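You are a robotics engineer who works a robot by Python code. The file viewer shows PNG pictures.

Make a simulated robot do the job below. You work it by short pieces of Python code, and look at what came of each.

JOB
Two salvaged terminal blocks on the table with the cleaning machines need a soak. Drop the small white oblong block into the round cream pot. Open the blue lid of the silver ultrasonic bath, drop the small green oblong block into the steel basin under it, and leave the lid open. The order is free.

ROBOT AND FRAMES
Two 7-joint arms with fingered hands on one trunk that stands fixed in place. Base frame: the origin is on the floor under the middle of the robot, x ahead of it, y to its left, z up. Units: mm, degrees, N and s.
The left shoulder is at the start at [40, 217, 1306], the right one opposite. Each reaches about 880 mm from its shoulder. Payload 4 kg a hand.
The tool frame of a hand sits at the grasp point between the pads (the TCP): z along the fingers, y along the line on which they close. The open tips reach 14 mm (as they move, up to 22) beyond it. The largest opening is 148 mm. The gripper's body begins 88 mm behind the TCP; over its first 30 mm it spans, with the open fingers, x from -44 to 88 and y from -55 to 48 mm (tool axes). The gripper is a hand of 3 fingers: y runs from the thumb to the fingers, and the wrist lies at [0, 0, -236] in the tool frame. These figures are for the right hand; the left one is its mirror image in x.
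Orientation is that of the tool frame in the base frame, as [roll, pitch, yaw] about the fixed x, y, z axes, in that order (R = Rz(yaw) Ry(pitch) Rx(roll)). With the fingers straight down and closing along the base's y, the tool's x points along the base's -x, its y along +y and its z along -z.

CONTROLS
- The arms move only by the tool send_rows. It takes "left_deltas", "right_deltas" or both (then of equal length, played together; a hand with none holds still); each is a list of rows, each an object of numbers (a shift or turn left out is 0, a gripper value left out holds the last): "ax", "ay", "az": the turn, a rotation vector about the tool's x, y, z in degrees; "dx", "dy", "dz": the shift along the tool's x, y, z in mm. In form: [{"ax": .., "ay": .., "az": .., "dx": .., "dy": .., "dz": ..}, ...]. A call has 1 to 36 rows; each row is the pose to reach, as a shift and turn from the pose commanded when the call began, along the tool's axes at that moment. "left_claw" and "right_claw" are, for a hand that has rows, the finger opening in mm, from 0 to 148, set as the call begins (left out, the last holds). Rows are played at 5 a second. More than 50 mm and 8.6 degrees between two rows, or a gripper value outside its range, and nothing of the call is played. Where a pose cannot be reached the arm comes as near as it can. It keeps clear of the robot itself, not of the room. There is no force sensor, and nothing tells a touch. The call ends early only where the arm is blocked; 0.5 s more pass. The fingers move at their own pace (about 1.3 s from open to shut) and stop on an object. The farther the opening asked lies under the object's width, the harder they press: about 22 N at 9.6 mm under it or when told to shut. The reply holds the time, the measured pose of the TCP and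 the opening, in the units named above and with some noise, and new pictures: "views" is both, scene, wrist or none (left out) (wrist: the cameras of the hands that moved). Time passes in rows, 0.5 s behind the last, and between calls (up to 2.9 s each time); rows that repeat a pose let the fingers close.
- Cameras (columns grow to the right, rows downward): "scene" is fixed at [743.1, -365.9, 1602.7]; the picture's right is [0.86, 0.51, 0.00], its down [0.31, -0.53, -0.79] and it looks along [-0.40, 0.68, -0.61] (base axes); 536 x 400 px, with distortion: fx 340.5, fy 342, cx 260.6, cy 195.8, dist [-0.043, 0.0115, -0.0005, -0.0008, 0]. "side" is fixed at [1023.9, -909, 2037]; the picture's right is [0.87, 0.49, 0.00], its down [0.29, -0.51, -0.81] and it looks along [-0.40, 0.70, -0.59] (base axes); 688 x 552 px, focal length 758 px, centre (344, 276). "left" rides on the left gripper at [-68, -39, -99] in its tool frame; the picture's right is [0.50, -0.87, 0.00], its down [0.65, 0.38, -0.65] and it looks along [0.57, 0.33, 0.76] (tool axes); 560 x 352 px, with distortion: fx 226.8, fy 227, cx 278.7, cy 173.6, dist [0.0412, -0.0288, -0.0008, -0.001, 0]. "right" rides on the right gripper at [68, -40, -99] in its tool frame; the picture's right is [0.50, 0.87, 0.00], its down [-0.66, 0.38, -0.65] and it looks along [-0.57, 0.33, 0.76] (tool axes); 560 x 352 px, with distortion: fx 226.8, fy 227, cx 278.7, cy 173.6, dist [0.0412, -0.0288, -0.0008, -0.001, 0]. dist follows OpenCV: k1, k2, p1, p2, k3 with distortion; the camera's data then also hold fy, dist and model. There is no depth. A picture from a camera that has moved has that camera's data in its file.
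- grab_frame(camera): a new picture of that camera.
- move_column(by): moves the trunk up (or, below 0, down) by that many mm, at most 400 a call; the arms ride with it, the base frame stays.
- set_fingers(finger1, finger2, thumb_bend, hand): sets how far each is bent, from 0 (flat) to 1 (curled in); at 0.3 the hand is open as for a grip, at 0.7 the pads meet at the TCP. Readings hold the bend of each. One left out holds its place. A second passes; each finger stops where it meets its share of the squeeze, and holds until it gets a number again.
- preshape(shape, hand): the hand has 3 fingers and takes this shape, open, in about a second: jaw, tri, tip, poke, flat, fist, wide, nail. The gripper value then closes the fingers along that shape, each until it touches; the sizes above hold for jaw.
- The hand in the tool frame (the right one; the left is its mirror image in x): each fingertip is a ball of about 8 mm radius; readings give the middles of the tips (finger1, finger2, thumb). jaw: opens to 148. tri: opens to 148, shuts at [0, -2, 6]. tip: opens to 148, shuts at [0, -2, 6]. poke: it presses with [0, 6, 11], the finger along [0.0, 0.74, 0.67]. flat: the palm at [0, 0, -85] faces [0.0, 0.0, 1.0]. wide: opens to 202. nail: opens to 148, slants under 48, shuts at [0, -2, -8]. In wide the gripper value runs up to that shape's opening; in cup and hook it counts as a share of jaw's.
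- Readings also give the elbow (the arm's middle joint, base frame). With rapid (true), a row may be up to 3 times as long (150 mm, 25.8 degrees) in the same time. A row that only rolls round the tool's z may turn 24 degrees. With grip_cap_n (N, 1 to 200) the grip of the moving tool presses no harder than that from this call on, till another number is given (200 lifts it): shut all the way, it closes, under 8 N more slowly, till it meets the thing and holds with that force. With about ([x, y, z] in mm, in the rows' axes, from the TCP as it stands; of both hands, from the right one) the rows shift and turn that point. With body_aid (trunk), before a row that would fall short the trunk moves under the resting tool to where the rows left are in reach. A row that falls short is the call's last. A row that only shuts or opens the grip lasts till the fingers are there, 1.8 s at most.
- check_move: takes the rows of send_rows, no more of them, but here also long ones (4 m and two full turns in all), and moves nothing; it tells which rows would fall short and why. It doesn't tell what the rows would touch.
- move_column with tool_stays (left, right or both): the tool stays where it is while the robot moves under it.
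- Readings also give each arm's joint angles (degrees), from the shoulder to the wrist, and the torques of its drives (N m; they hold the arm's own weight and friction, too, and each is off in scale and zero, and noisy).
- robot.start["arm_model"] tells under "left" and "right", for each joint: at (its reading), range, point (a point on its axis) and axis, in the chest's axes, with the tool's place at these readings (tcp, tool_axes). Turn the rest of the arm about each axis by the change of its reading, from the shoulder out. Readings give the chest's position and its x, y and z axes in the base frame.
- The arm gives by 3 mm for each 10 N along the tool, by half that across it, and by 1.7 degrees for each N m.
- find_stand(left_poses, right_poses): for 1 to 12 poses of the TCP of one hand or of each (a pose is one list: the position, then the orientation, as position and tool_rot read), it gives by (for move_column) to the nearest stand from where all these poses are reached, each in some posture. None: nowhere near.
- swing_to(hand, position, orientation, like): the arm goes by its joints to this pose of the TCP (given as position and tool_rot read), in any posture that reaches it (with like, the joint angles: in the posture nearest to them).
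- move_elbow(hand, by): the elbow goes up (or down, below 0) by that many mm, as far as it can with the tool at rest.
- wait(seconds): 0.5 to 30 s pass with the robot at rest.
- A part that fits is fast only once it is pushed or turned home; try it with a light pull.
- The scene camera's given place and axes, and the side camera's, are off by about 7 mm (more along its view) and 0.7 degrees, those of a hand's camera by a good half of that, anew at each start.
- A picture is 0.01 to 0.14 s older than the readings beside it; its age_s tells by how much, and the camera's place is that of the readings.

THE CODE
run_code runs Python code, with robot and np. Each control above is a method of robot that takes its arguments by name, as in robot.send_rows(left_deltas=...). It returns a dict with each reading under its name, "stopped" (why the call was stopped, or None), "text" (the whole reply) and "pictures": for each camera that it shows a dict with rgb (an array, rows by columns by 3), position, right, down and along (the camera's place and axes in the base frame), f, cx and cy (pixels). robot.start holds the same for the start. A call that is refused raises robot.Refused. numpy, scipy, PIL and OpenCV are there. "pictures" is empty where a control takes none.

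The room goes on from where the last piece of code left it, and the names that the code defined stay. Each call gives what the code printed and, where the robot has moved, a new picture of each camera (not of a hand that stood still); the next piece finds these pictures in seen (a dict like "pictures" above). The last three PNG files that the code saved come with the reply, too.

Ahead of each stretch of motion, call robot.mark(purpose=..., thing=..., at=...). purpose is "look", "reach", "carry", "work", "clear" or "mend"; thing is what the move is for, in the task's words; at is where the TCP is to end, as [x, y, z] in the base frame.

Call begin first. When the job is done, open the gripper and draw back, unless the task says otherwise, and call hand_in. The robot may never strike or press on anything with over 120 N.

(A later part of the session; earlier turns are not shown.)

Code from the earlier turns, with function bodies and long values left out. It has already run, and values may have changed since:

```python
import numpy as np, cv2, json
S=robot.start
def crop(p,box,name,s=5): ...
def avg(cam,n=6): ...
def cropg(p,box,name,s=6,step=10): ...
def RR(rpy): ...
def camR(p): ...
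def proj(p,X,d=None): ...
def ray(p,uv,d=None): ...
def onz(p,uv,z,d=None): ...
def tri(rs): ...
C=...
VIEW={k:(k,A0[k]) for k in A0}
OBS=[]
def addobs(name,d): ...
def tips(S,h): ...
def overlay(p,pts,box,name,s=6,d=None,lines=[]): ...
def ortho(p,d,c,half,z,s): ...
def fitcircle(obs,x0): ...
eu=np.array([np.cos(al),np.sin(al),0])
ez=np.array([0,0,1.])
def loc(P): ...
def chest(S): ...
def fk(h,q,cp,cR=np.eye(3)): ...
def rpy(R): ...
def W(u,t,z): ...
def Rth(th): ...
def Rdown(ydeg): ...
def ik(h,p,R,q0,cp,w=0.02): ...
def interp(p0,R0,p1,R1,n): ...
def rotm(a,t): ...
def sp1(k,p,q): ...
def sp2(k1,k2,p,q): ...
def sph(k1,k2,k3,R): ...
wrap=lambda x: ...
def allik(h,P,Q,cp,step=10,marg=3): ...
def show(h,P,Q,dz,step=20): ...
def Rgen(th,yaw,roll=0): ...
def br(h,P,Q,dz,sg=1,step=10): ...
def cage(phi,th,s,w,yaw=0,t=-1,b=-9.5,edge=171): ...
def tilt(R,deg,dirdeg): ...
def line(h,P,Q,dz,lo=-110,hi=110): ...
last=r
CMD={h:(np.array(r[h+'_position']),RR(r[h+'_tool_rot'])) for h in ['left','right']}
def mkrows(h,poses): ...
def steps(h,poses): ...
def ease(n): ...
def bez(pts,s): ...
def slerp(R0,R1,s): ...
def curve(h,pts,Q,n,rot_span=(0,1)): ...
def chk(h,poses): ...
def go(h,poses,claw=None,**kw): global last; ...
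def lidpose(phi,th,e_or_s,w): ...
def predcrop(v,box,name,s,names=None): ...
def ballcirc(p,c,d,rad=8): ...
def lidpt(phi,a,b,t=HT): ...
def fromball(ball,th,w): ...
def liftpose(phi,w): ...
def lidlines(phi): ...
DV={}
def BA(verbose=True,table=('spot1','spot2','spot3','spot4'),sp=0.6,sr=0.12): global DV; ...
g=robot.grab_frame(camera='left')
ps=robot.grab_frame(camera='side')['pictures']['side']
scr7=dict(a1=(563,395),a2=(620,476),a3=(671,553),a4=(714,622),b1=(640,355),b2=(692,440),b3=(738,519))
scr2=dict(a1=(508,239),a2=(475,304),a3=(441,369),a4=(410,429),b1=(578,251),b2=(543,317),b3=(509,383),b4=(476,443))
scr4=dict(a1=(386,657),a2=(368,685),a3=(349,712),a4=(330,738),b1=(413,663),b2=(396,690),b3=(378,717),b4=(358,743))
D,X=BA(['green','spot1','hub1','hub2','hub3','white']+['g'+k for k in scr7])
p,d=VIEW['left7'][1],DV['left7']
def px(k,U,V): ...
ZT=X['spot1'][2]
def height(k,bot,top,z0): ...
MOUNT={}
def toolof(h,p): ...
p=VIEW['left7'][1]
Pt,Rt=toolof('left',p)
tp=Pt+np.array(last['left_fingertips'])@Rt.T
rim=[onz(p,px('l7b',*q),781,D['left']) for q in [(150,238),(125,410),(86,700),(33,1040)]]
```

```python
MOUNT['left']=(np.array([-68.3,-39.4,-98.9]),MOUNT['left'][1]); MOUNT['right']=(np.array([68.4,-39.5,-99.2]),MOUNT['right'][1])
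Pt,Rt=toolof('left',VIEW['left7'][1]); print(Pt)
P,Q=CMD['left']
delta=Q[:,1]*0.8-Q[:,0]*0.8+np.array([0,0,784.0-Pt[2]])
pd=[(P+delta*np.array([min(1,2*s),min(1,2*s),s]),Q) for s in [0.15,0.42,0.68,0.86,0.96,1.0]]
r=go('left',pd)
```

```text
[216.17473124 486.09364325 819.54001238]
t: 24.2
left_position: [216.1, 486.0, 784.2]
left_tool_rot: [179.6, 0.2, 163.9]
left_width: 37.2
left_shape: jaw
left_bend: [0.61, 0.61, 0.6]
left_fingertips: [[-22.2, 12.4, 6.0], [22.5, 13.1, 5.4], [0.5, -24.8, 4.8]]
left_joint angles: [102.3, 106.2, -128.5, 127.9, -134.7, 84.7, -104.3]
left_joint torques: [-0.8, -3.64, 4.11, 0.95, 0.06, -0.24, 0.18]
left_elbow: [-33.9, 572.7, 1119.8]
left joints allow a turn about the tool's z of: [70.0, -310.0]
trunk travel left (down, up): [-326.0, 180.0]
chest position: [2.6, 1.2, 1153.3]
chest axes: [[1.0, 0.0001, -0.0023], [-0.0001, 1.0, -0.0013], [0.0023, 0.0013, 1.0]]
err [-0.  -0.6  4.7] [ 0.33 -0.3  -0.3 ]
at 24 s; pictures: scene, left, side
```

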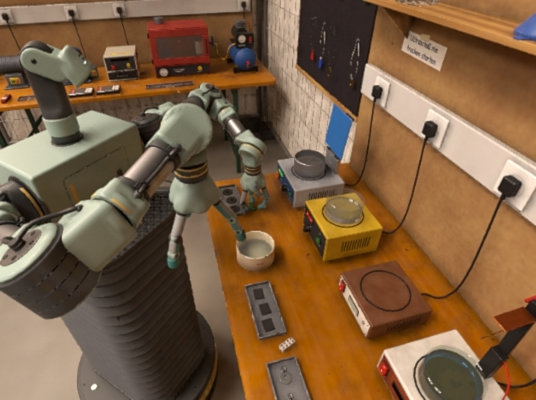

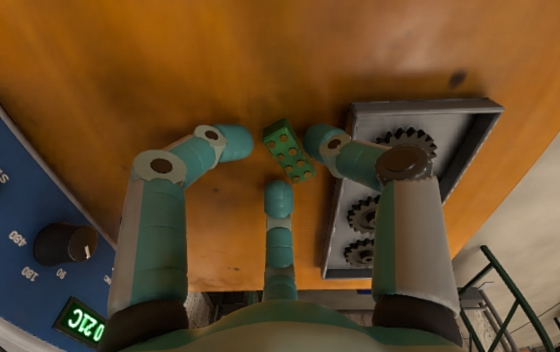

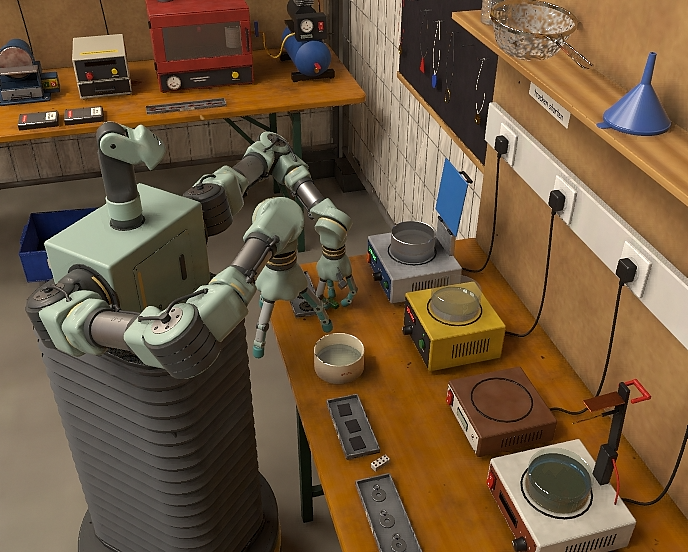

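```python
VIEW['left8']=('left',robot.grab_frame(camera='left')['pictures']['left']); p=VIEW['left8'][1]
Pt,Rt=toolof('left',p); print(Pt.round(1),rpy(Rt).round(2))
tp=Pt+np.array(last['left_fingertips'])@Rt.T; print(tp.round(1))
rimL=[onz(VIEW['left7'][1],px('l7b',*q),781,D['left']) for q in [(33,1040),(150,238),(768,218)]]
overlay(p,np.r_[tp,[X['g'+k] for k in scr7]],(190,80,390,240),'a.png',6,D['left'],[rimL])
cropg(robot.grab_frame(camera='side')['pictures']['side'],(295,255,375,325),'b.png',12)
```

```text
[217.5 486.3 785.7] [1.7979e+02 1.7000e-01 1.6409e+02]
[[242.3 492.1 779.9]
 [199.5 505.1 780.3]
 [210.2 462.6 780.9]]
at 24 s; pictures: a.png, b.png
```

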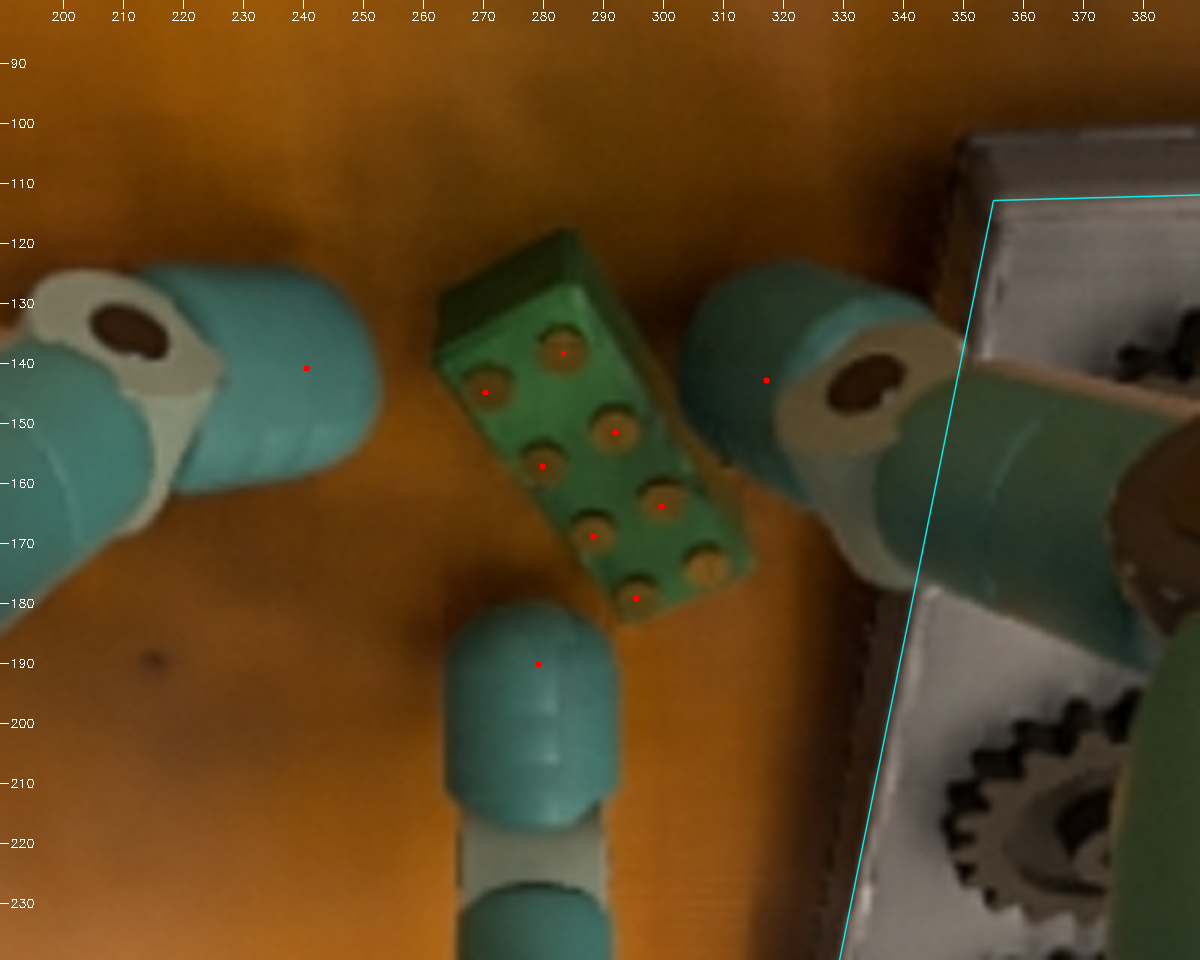

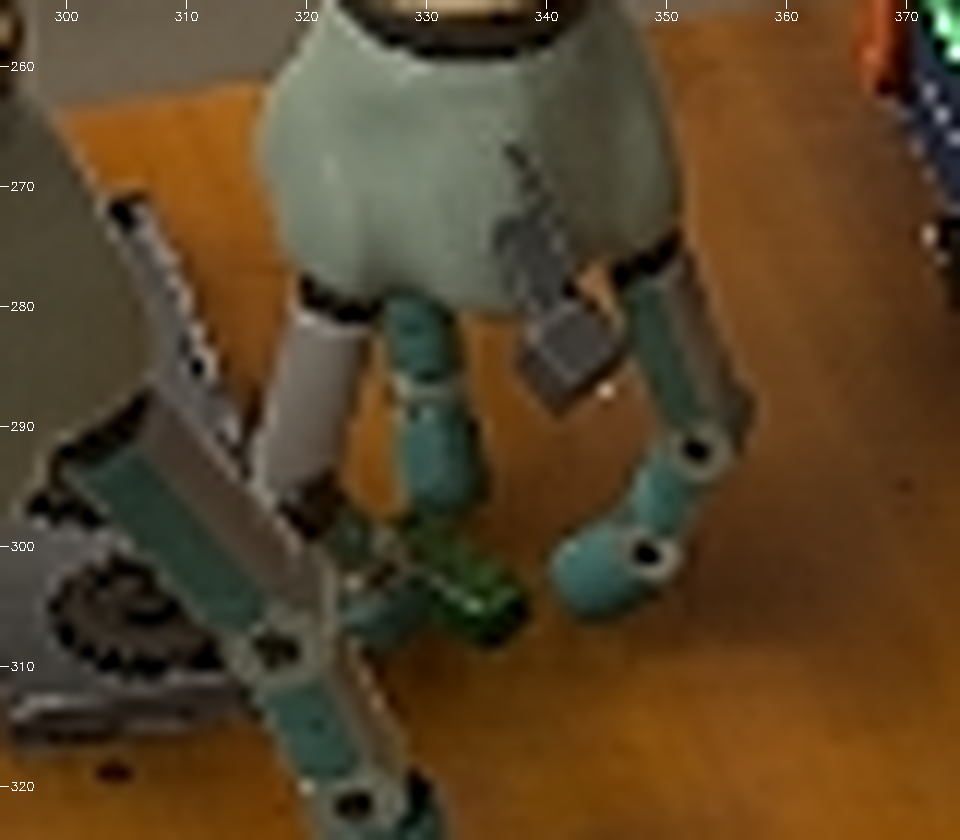

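```python
r=go('left',[CMD['left']],claw=0,grip_cap_n=12)
```

```text
t: 25.0
left_position: [214.9, 483.3, 785.6]
left_tool_rot: [-179.7, 0.1, 163.9]
left_width: 20.4
left_shape: jaw
left_bend: [0.64, 0.64, 0.64]
left_fingertips: [[-16.7, 10.0, 5.7], [16.3, 8.6, 6.2], [-0.3, -21.3, 7.7]]
left_joint angles: [102.4, 106.1, -128.4, 127.8, -134.0, 84.7, -104.6]
left_joint torques: [-0.1, -2.21, 4.64, -1.11, -1.9, -0.39, 0.06]
left_elbow: [-33.9, 572.7, 1119.8]
left joints allow a turn about the tool's z of: [70.0, -310.0]
trunk travel left (down, up): [-326.0, 180.0]
chest position: [2.7, -0.7, 1154.6]
chest axes: [[1.0, -0.0001, -0.0021], [0.0001, 1.0, -0.0001], [0.0021, 0.0001, 1.0]]
err [-1.2 -3.3  6.1] [-0.32 -0.01 -0.3 ]
at 25 s; pictures: scene, left, side
```

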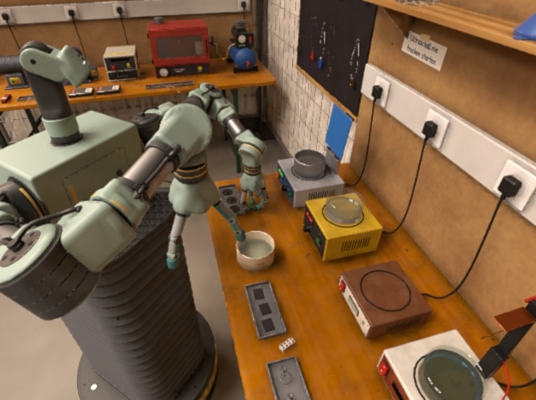

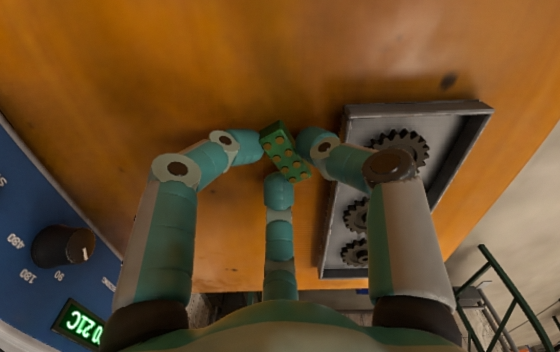

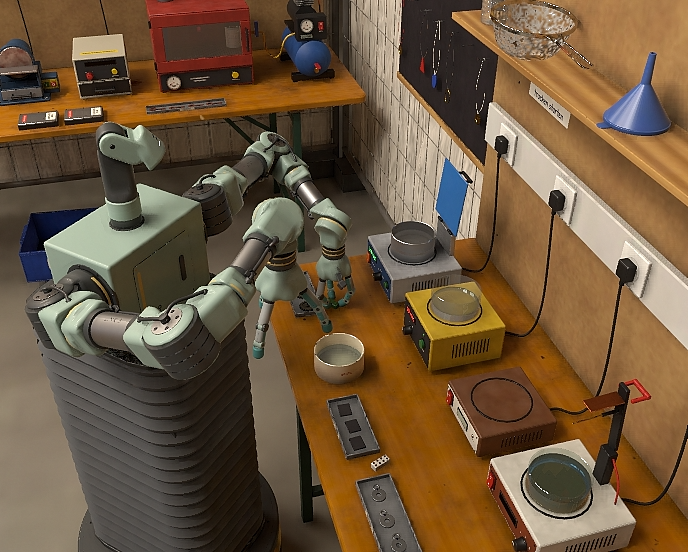

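```python
bas=fitcircle({'l6a':[(400,257),(225,440),(385,597),(270,308),(275,555),(500,555),(510,290)],'s6':[(360,640),(222,715),(375,802),(525,725),(270,772),(470,660),(260,662),(480,780)]},[340,703,920,55]); print(bas)
B=bas[0]
Qb=tilt(Rdown(92),6,45)
Pb=np.array([B[0],B[1],B[2]+2])+Qb[:,1]*6-Qb[:,2]*0
robot.mark(purpose='carry',thing='small green oblong block',at=Pb.round(0).tolist())
P,Q=CMD['left']
r=go('left',[(P+[0,0,k],Q) for k in [5,13,24,38]])
```

```text
(array([341.89419383, 699.33727055, 920.19885679,  58.13466615]), np.float64(0.7912043082865331))
t: 26.4
left_position: [215.5, 487.0, 817.7]
left_tool_rot: [179.8, 0.1, 164.0]
left_width: 16.1
left_shape: jaw
left_bend: [0.71, 0.7, 0.64]
left_fingertips: [[-6.1, 6.7, 2.5], [8.2, 6.8, 3.8], [0.0, -18.7, 6.1]]
left_joint angles: [94.8, 107.4, -114.9, 130.9, -131.8, 90.3, -106.9]
left_joint torques: [0.65, -1.79, 6.88, 0.89, -0.07, -0.07, 0.11]
left_elbow: [-43.0, 576.4, 1134.7]
left joints allow a turn about the tool's z of: [70.0, -310.0]
trunk travel left (down, up): [-326.0, 180.0]
chest position: [3.6, 3.6, 1150.7]
chest axes: [[1.0, 0.0, -0.0029], [0.0, 1.0, -0.0021], [0.0029, 0.0021, 1.0]]
err [-0.6  0.4  0.2] [ 0.16 -0.15 -0.2 ]
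at 26 s; pictures: scene, left, side
```

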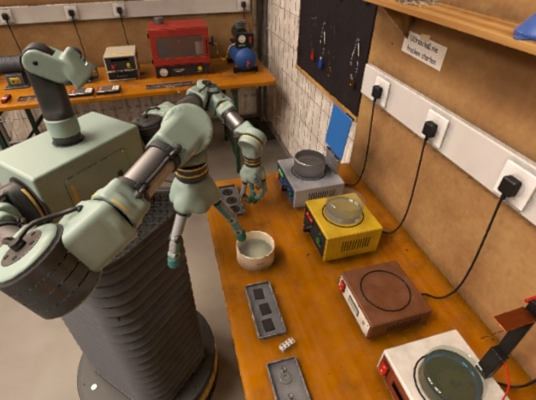

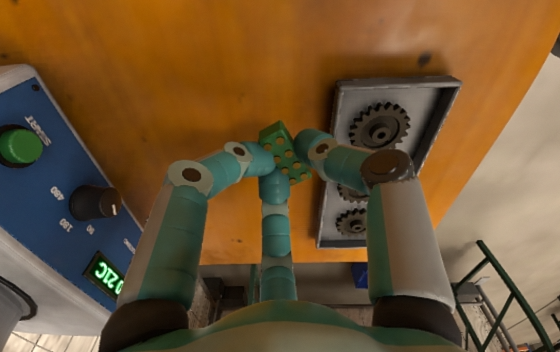

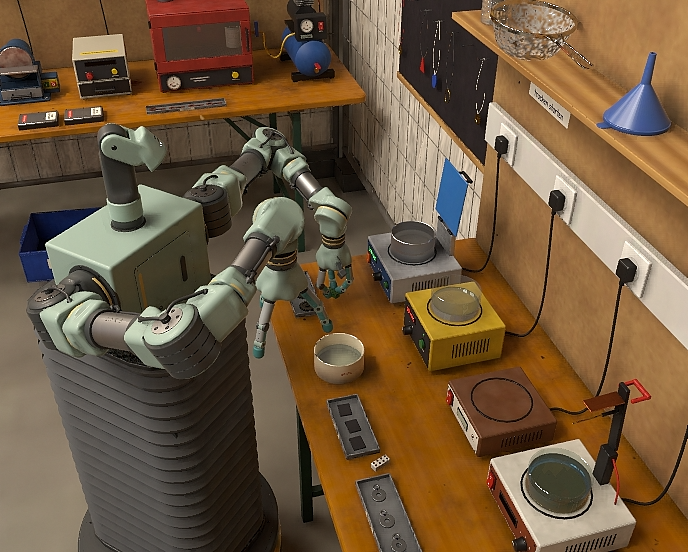

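```python
p=robot.grab_frame(camera='left')['pictures']['left']; VIEW['left9']=('left',p)
Pt,Rt=toolof('left',p); print(Pt.round(1),rpy(Rt).round(2))
tp=Pt+np.array(last['left_fingertips'])@Rt.T
overlay(p,tp,(210,100,360,220),'a.png',8,D['left'],[ballcirc(p,c,D['left']) for c in tp])
cropg(robot.grab_frame(camera='side')['pictures']['side'],(295,250,375,320),'b.png',12)
cropg(robot.grab_frame(camera='scene')['pictures']['scene'],(225,160,285,220),'c.png',14)
```

```text
[216.5 485.5 818.8] [ 1.7983e+02 -6.0000e-02  1.6403e+02]
at 26 s; pictures: a.png, b.png, c.png
```

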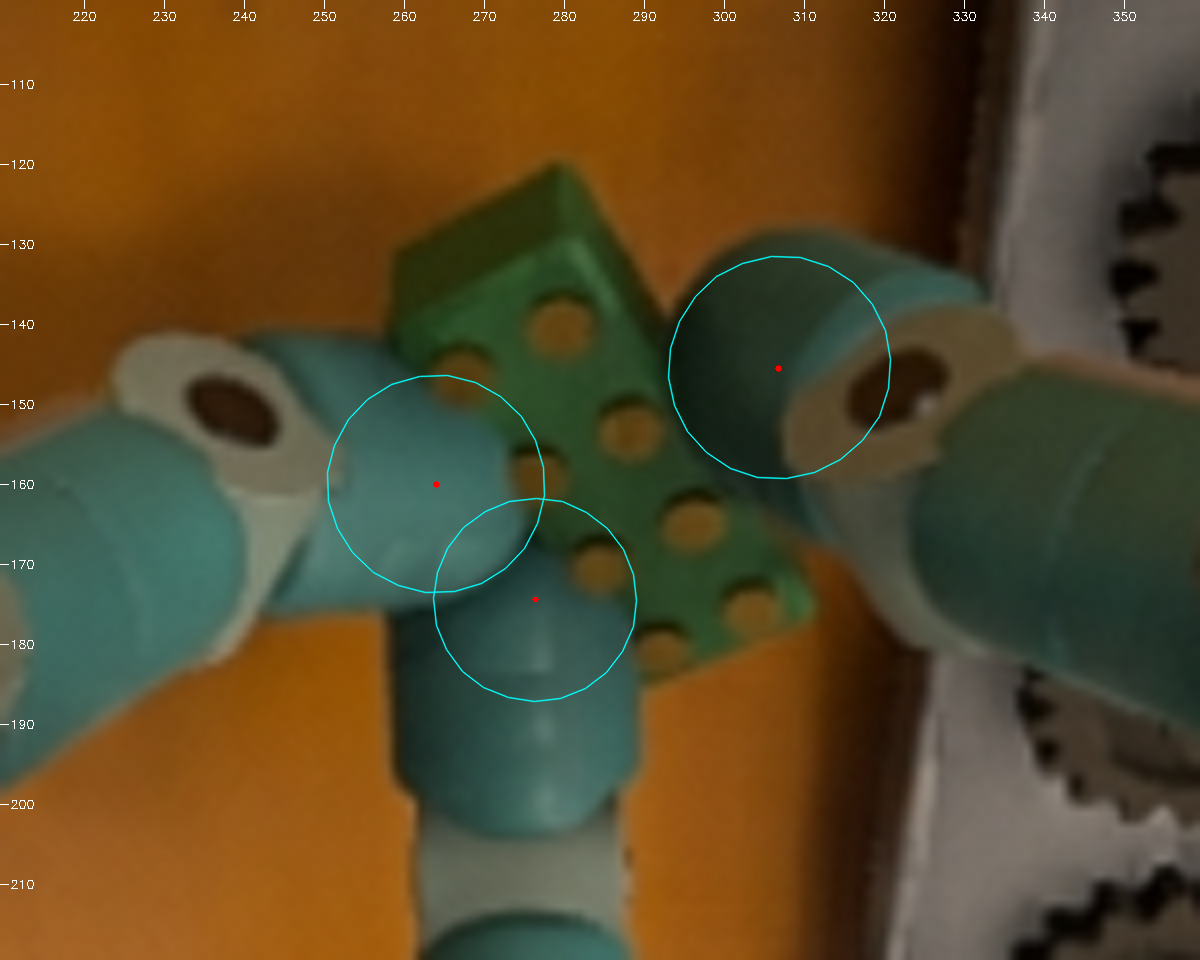

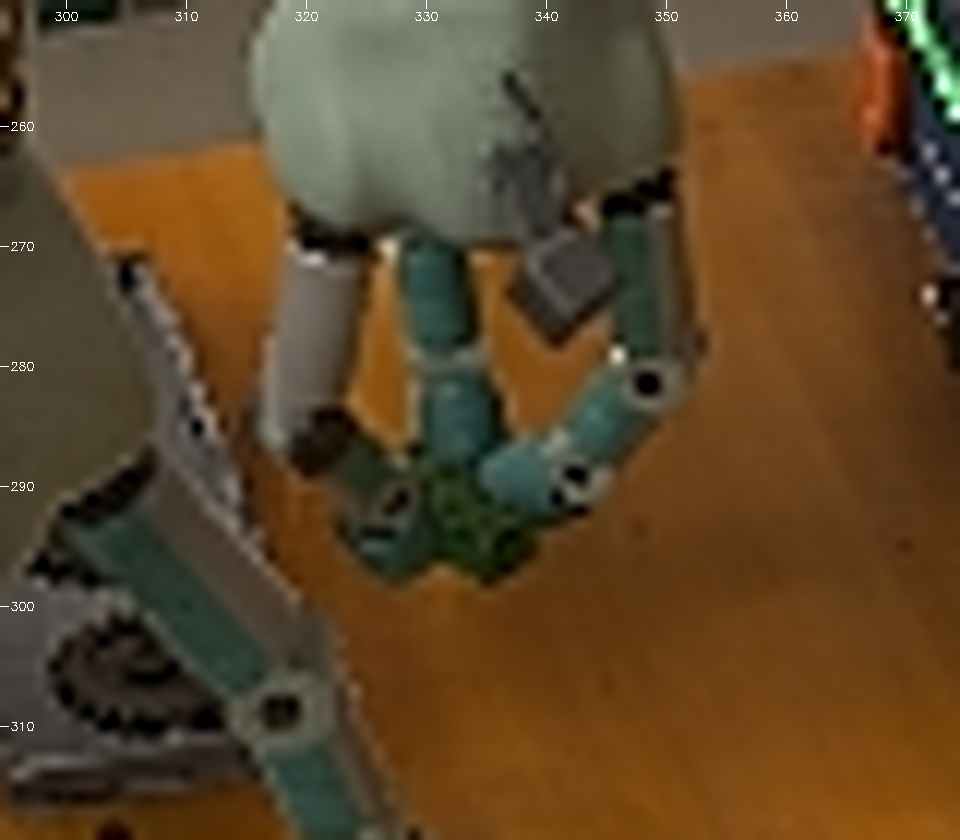

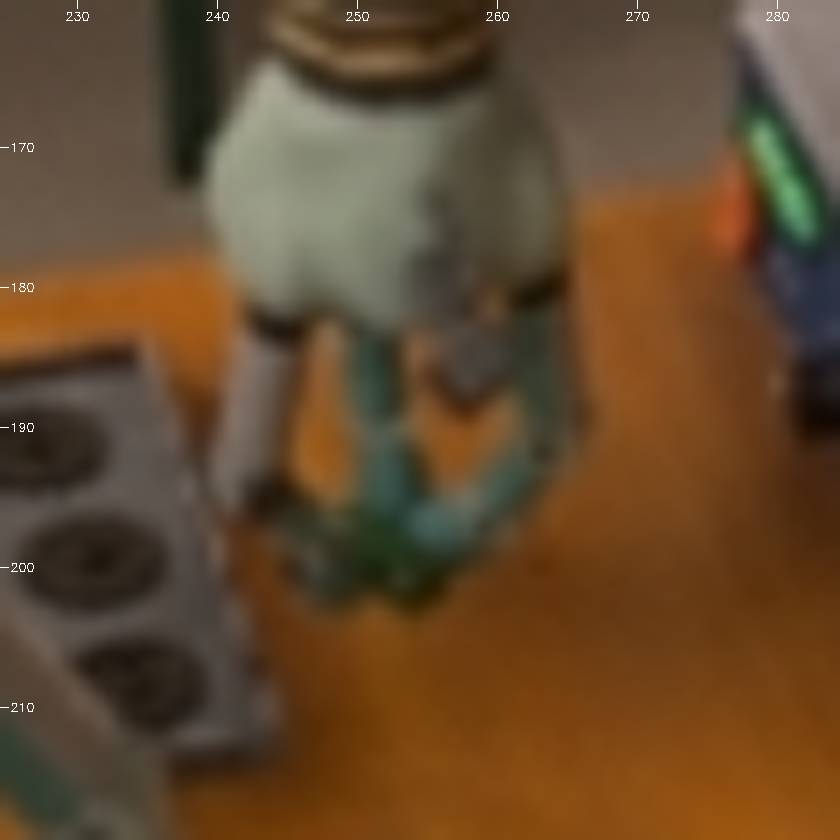

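```python
P,Q=CMD['left']
Pb=np.array([B[0],B[1],B[2]+4])+Qb[:,1]*6
pcar=curve('left',[P+[8,12,170],Pb+[-5,-5,115],Pb],Qb,17,(0.05,0.85))
print([loc(a).round(0).tolist() for a,b in pcar])
chk('left',pcar)
```

```text
[[-336.0, -63.0, 825.0], [-334.0, -63.0, 838.0], [-330.0, -62.0, 854.0], [-323.0, -60.0, 874.0], [-312.0, -57.0, 896.0], [-296.0, -53.0, 919.0], [-276.0, -48.0, 940.0], [-252.0, -41.0, 958.0], [-225.0, -34.0, 973.0], [-196.0, -27.0, 982.0], [-168.0, -19.0, 986.0], [-141.0, -12.0, 983.0], [-119.0, -6.0, 974.0], [-104.0, -3.0, 960.0], [-96.0, -1.0, 945.0], [-93.0, -0.0, 933.0], [-93.0, -0.0, 925.0]]
max step [31.5  2. ]
every row is in reach
left fingertips at the last pose, as now bent (base frame): [[348.0, 712.0, 924.0], [335.0, 712.0, 922.0], [343.0, 686.0, 919.0]]
at 26 s; pictures: scene, side
```

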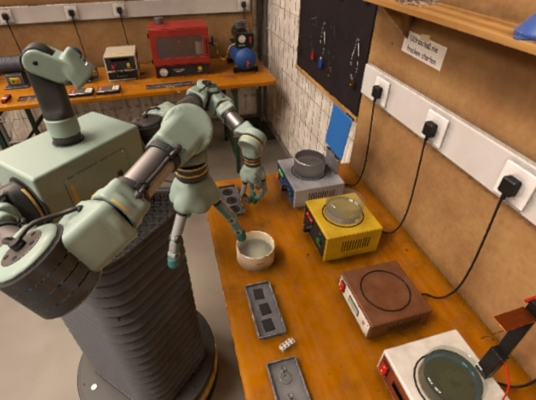

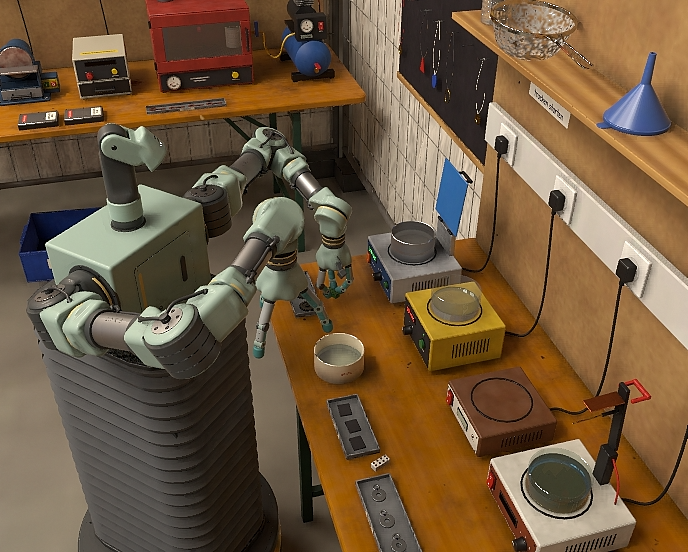

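```python
robot.mark(purpose='carry',thing='small green oblong block',at=Pb.round(0).tolist())
r=go('left',pcar)
cropg(robot.grab_frame(camera='side')['pictures']['side'],(360,170,480,280),'b.png',8)
```

```text
t: 30.4
left_position: [341.8, 704.7, 926.2]
left_tool_rot: [175.8, 4.6, -178.4]
left_width: 16.6
left_shape: jaw
left_bend: [0.71, 0.7, 0.64]
left_fingertips: [[-6.1, 6.7, 2.5], [5.7, 6.1, 2.7], [0.0, -18.7, 6.1]]
left_joint angles: [78.2, 91.5, -76.7, 76.2, -125.7, 103.9, -136.0]
left_joint torques: [4.7, 4.49, 7.66, 0.18, -0.03, -0.19, 0.1]
left_elbow: [61.0, 579.6, 1156.0]
left joints allow a turn about the tool's z of: [30.0, -300.0]
trunk travel left (down, up): [-326.0, 180.0]
chest position: [3.5, 2.7, 1153.7]
chest axes: [[1.0, 0.0, -0.0035], [0.0, 1.0, -0.0026], [0.0035, 0.0026, 1.0]]
err [ 0.1 -0.6  1.6] [ 0.11 -0.21 -0.24]
at 30 s; pictures: scene, left, side, b.png
```

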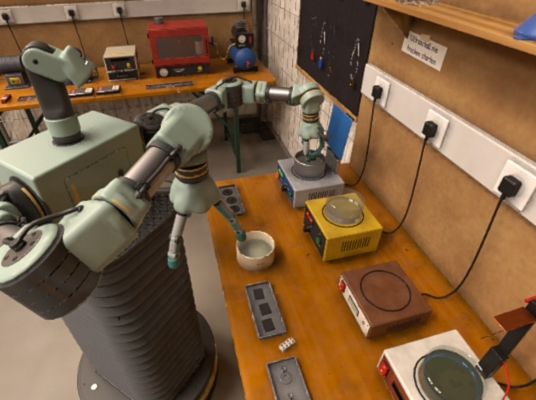

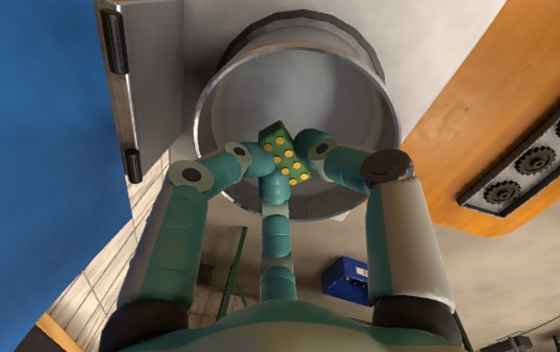

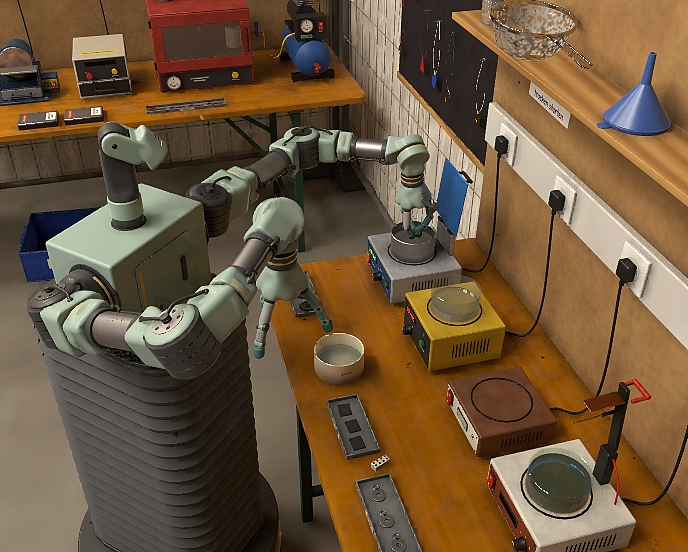

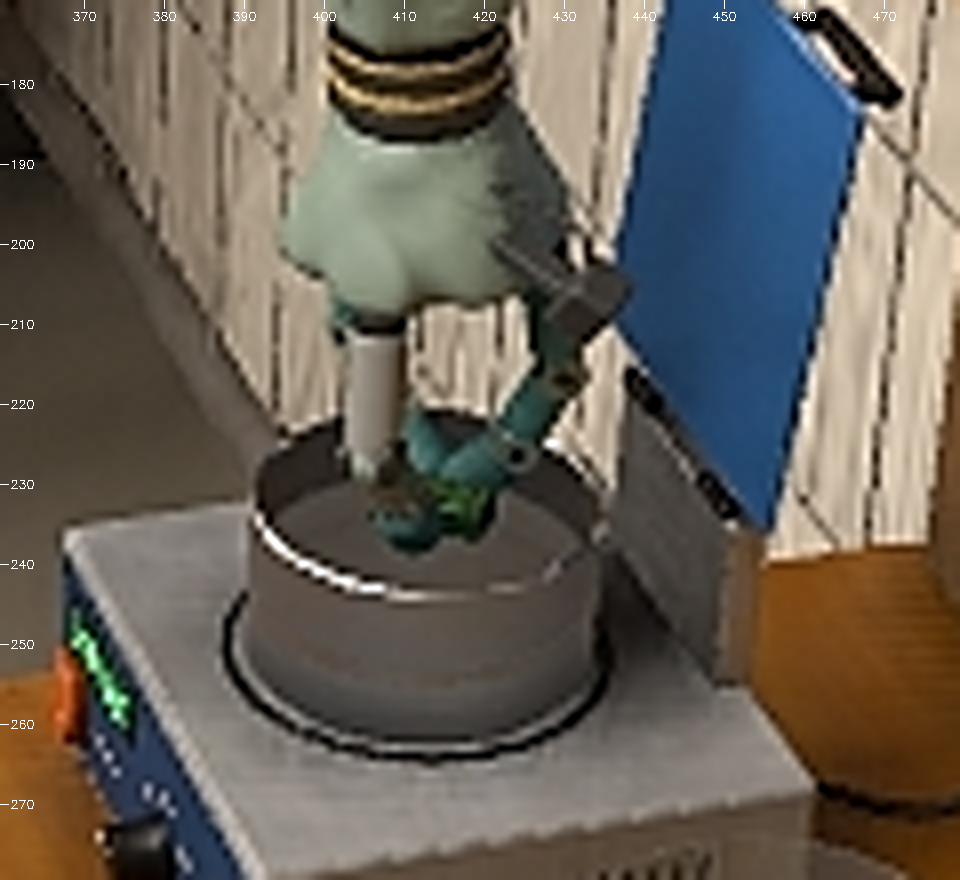

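```python
P,Q=CMD['left']
up=lambda k:P+np.array([0,0,k])-eu*k*k/330.
pr=[(P,Q),(P,Q)]+[(up(k),Q) for k in [8,24,46,68,82]]
robot.mark(purpose='clear',thing='small green oblong block',at=pr[-1][0].round(0).tolist())
r=go('left',pr,claw=44)
```

```text
t: 33.2
left_position: [327.4, 689.3, 1008.4]
left_tool_rot: [175.8, 4.7, -178.4]
left_width: 43.3
left_shape: jaw
left_bend: [0.58, 0.58, 0.59]
left_fingertips: [[-25.0, 14.7, 6.0], [25.1, 14.6, 5.9], [-0.1, -30.0, 6.1]]
left_joint angles: [83.1, 92.7, -65.8, 80.5, -141.1, 126.9, -146.5]
left_joint torques: [3.88, 1.97, 7.76, 0.4, -0.23, -0.1, 0.03]
left_elbow: [52.4, 583.7, 1162.4]
left joints allow a turn about the tool's z of: [20.0, -320.0]
trunk travel left (down, up): [-325.0, 181.0]
chest position: [3.4, 2.6, 1153.7]
chest axes: [[1.0, 0.0, -0.0034], [0.0, 1.0, -0.0025], [0.0034, 0.0025, 1.0]]
err [-0.  -1.5  1.8] [ 0.11 -0.31 -0.24]
at 33 s; pictures: scene, left, side
```

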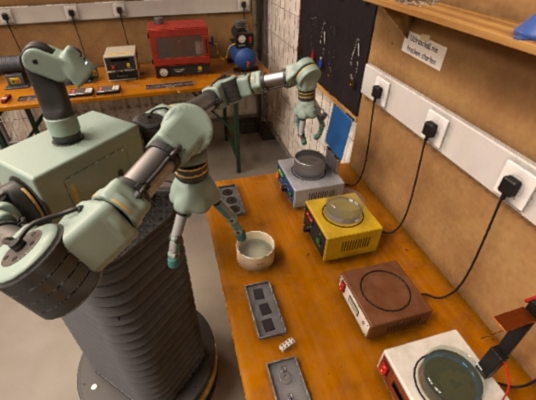

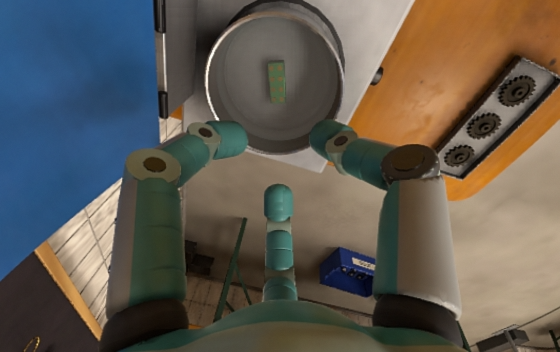

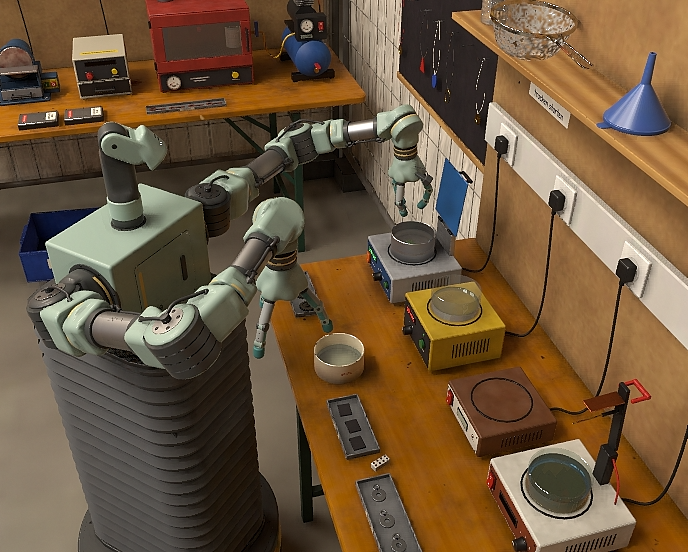

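```python
P,Q=CMD['left']
Ppark=W(-245,5,1015)
pp=curve('left',[P-eu*50+ez*14,Ppark],tilt(Rdown(98),8,45),7)
chk('left',pp)
Pt,Rt=toolof('right',robot.grab_frame(camera='right')['pictures']['right']); print(Pt.round(1),rpy(Rt).round(2),CMD['right'][0])
Wt=X['white'].copy(); print(Wt)
e_end=np.array([np.cos(np.radians(82)),np.sin(np.radians(82)),0])
Qw=Rdown(142); Pw=np.array([Wt[0],Wt[1],815.])+11.5*e_end
P,Q=CMD['right']
pw=curve('right',[P+[90,25,-40],Pw+[0,0,130],Pw],Qw,15,(0,0.85))
pot=fitcircle({'sB':[(620,644),(400,790),(845,790),(570,935),(770,682),(470,690),(800,878),(460,892)],'cB':[(610,638),(378,800),(830,800),(600,967),(770,700),(450,680),(760,915),(450,925)],'rB':[(345,327),(135,520),(250,648),(440,360),(200,390),(400,580)],'l0':[(1230,118),(1100,20),(1350,50)]},[340,290,830,55])[0]; print('pot',pot)
for tl_,az in [(20,100),(26,100),(26,85)]:
    Qp=tilt(Rdown(142),tl_,az); Pp=np.array([pot[0],pot[1],pot[2]+8])
    print(tl_,az)
    chk('right',pw+[(Pw-[0,0,32],Qw),(Pw+[0,0,40],Qw),((Pw+Pp)/2+[0,0,75],slerp(Qw,Qp,.6)),(Pp+[0,0,55],Qp),(Pp,Qp)])
```

```text
max step [27.   1.3]
every row is in reach
left fingertips at the last pose, as now bent (base frame): [[254.0, 618.0, 1014.0], [205.0, 611.0, 1009.0], [236.0, 570.0, 1008.0]]
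[ 382.8    9.2 1108.1] [-1.8000e+02 -1.0000e-01  1.7989e+02] [ 381.4    9.  1108.9]
[576.23071509  59.58222509 782.18880127]
pot [351.34082476 277.03079959 828.00425334  58.78878271]
20 100
max step [159.7  12. ]
every row is in reach
right fingertips at the last pose, as now bent (base frame): [[275.0, 248.0, 825.0], [363.0, 354.0, 857.0], [415.0, 231.0, 810.0]]
26 100
max step [159.7  15.6]
every row is in reach
right fingertips at the last pose, as now bent (base frame): [[274.0, 249.0, 823.0], [363.0, 352.0, 865.0], [414.0, 234.0, 804.0]]
26 85
max step [159.7  15.6]
every row is in reach
right fingertips at the last pose, as now bent (base frame): [[276.0, 251.0, 814.0], [362.0, 351.0, 867.0], [417.0, 233.0, 811.0]]
at 33 s; pictures: scene, side
```

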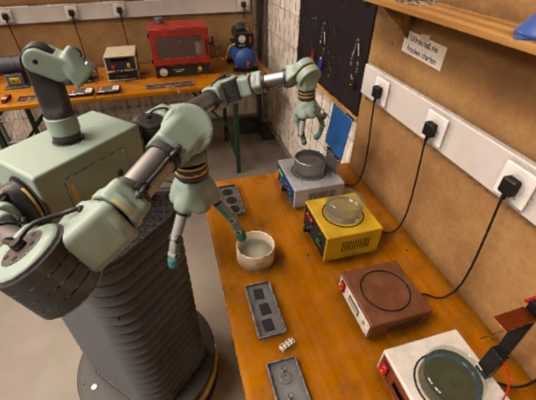

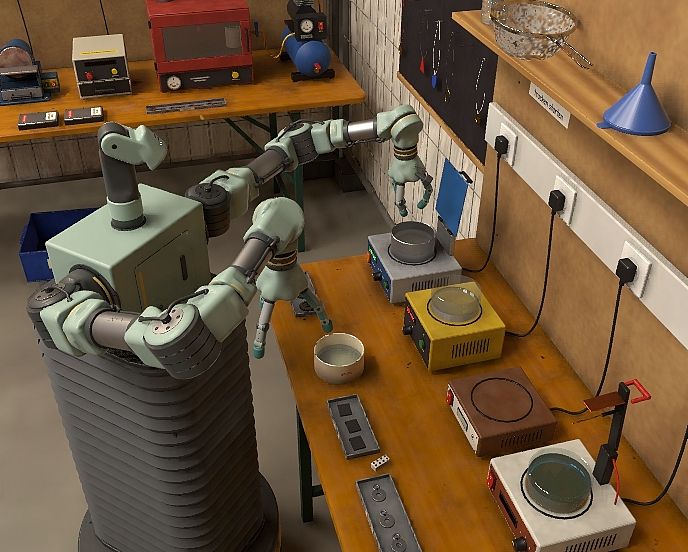

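```python
robot.mark(purpose='clear',thing='silver ultrasonic bath',at=Ppark.round(0).tolist())
r=go('left',pp,claw=148)
robot.mark(purpose='reach',thing='small white oblong block',at=(Pw-[0,0,30]).round(0).tolist())
r=go('right',pw,claw=30)
```

```text
t: 34.9
left_position: [232.0, 598.5, 1015.4]
left_tool_rot: [174.9, 6.2, -172.6]
left_width: 146.3
left_shape: jaw
left_bend: [0.3, 0.3, 0.31]
left_fingertips: [[-71.3, 40.2, 5.2], [71.1, 40.7, 6.0], [-0.1, -81.6, 5.9]]
left_joint angles: [89.7, 110.3, -70.3, 114.7, -134.1, 128.4, -124.4]
left_joint torques: [0.57, 0.16, 7.25, -0.04, -0.05, -0.15, 0.11]
left_elbow: [-58.3, 569.1, 1164.1]
left joints allow a turn about the tool's z of: [60.0, -320.0]
trunk travel left (down, up): [-325.0, 181.0]
chest position: [2.4, 2.2, 1152.6]
chest axes: [[1.0, 0.0, -0.0026], [0.0, 1.0, -0.0022], [0.0026, 0.0022, 1.0]]
err [ 0.6 -1.5  0.4] [ 0.24  0.21 -0.3 ]
t: 39.2
right_position: [579.4, 69.9, 813.9]
right_tool_rot: [179.9, -0.1, -128.0]
right_width: 30.9
right_shape: jaw
right_bend: [0.62, 0.62, 0.62]
right_fingertips: [[19.5, 12.0, 4.6], [-19.5, 12.0, 5.9], [0.1, -23.1, 6.1]]
right_joint angles: [83.0, -7.8, -99.6, 46.4, -117.2, 94.4, 64.2]
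right_joint torques: [19.68, 0.27, 4.25, 0.82, 0.06, 0.23, -0.11]
right_elbow: [396.0, -134.8, 1107.3]
right joints allow a turn about the tool's z of: [120.0, -240.0]
trunk travel left (down, up): [-325.0, 181.0]
chest position: [3.4, 3.0, 1153.1]
chest axes: [[1.0, 0.0, -0.0033], [0.0, 1.0, -0.0027], [0.0033, 0.0027, 1.0]]
err [ 1.6 -1.1 -1.1] [-0.02  0.14 -0.  ]
at 39 s; pictures: scene, right, left, side
```

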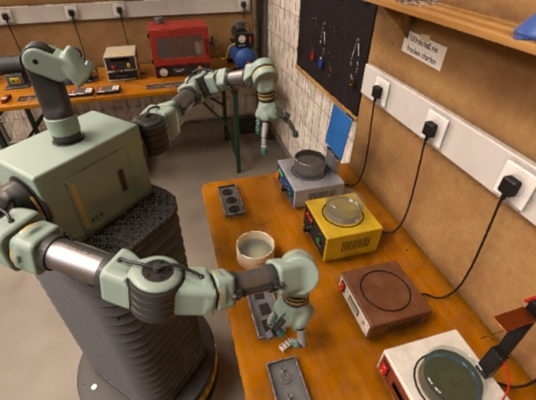

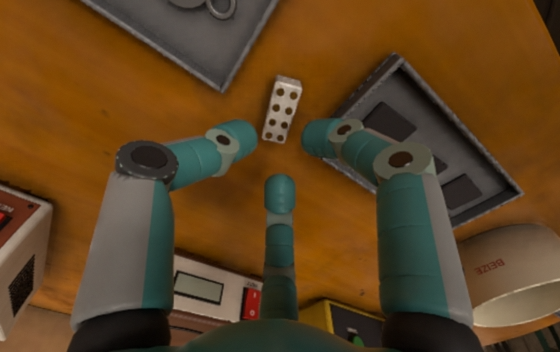

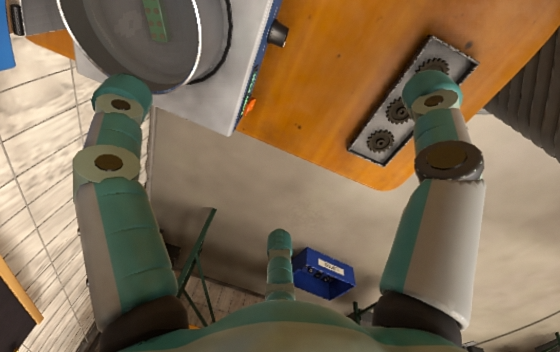

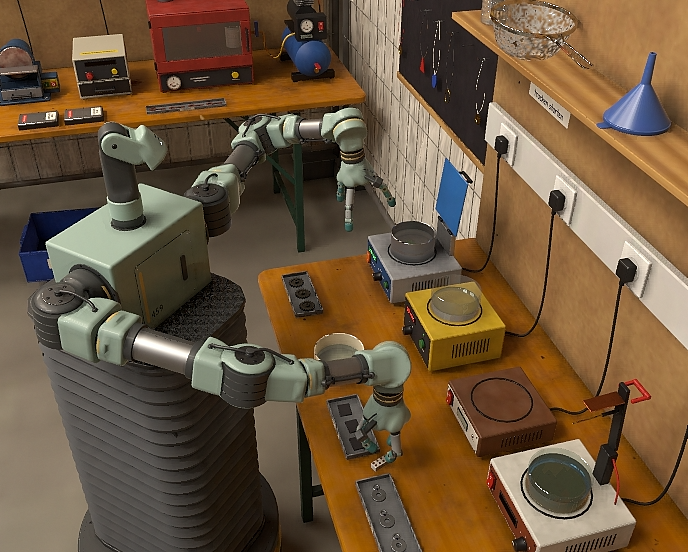

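```python
VIEW['right2']=('right',robot.grab_frame(camera='right')['pictures']['right'])
predcrop('right2',(195,45,375,205),'a.png',7); C['r2a']=('right2',195,45,7)
predcrop('right2',(320,40,540,240),'b.png',5); C['r2b']=('right2',320,40,5)
```

```text
a.png white [595. 495.]
a.png t2a [803. 736.]
a.png t3a [174. 324.]
b.png sq1 [692. 767.]
b.png sq2 [493. 640.]
b.png sq3 [314. 449.]
b.png t2b [416.  82.]
at 39 s; pictures: a.png, b.png
```

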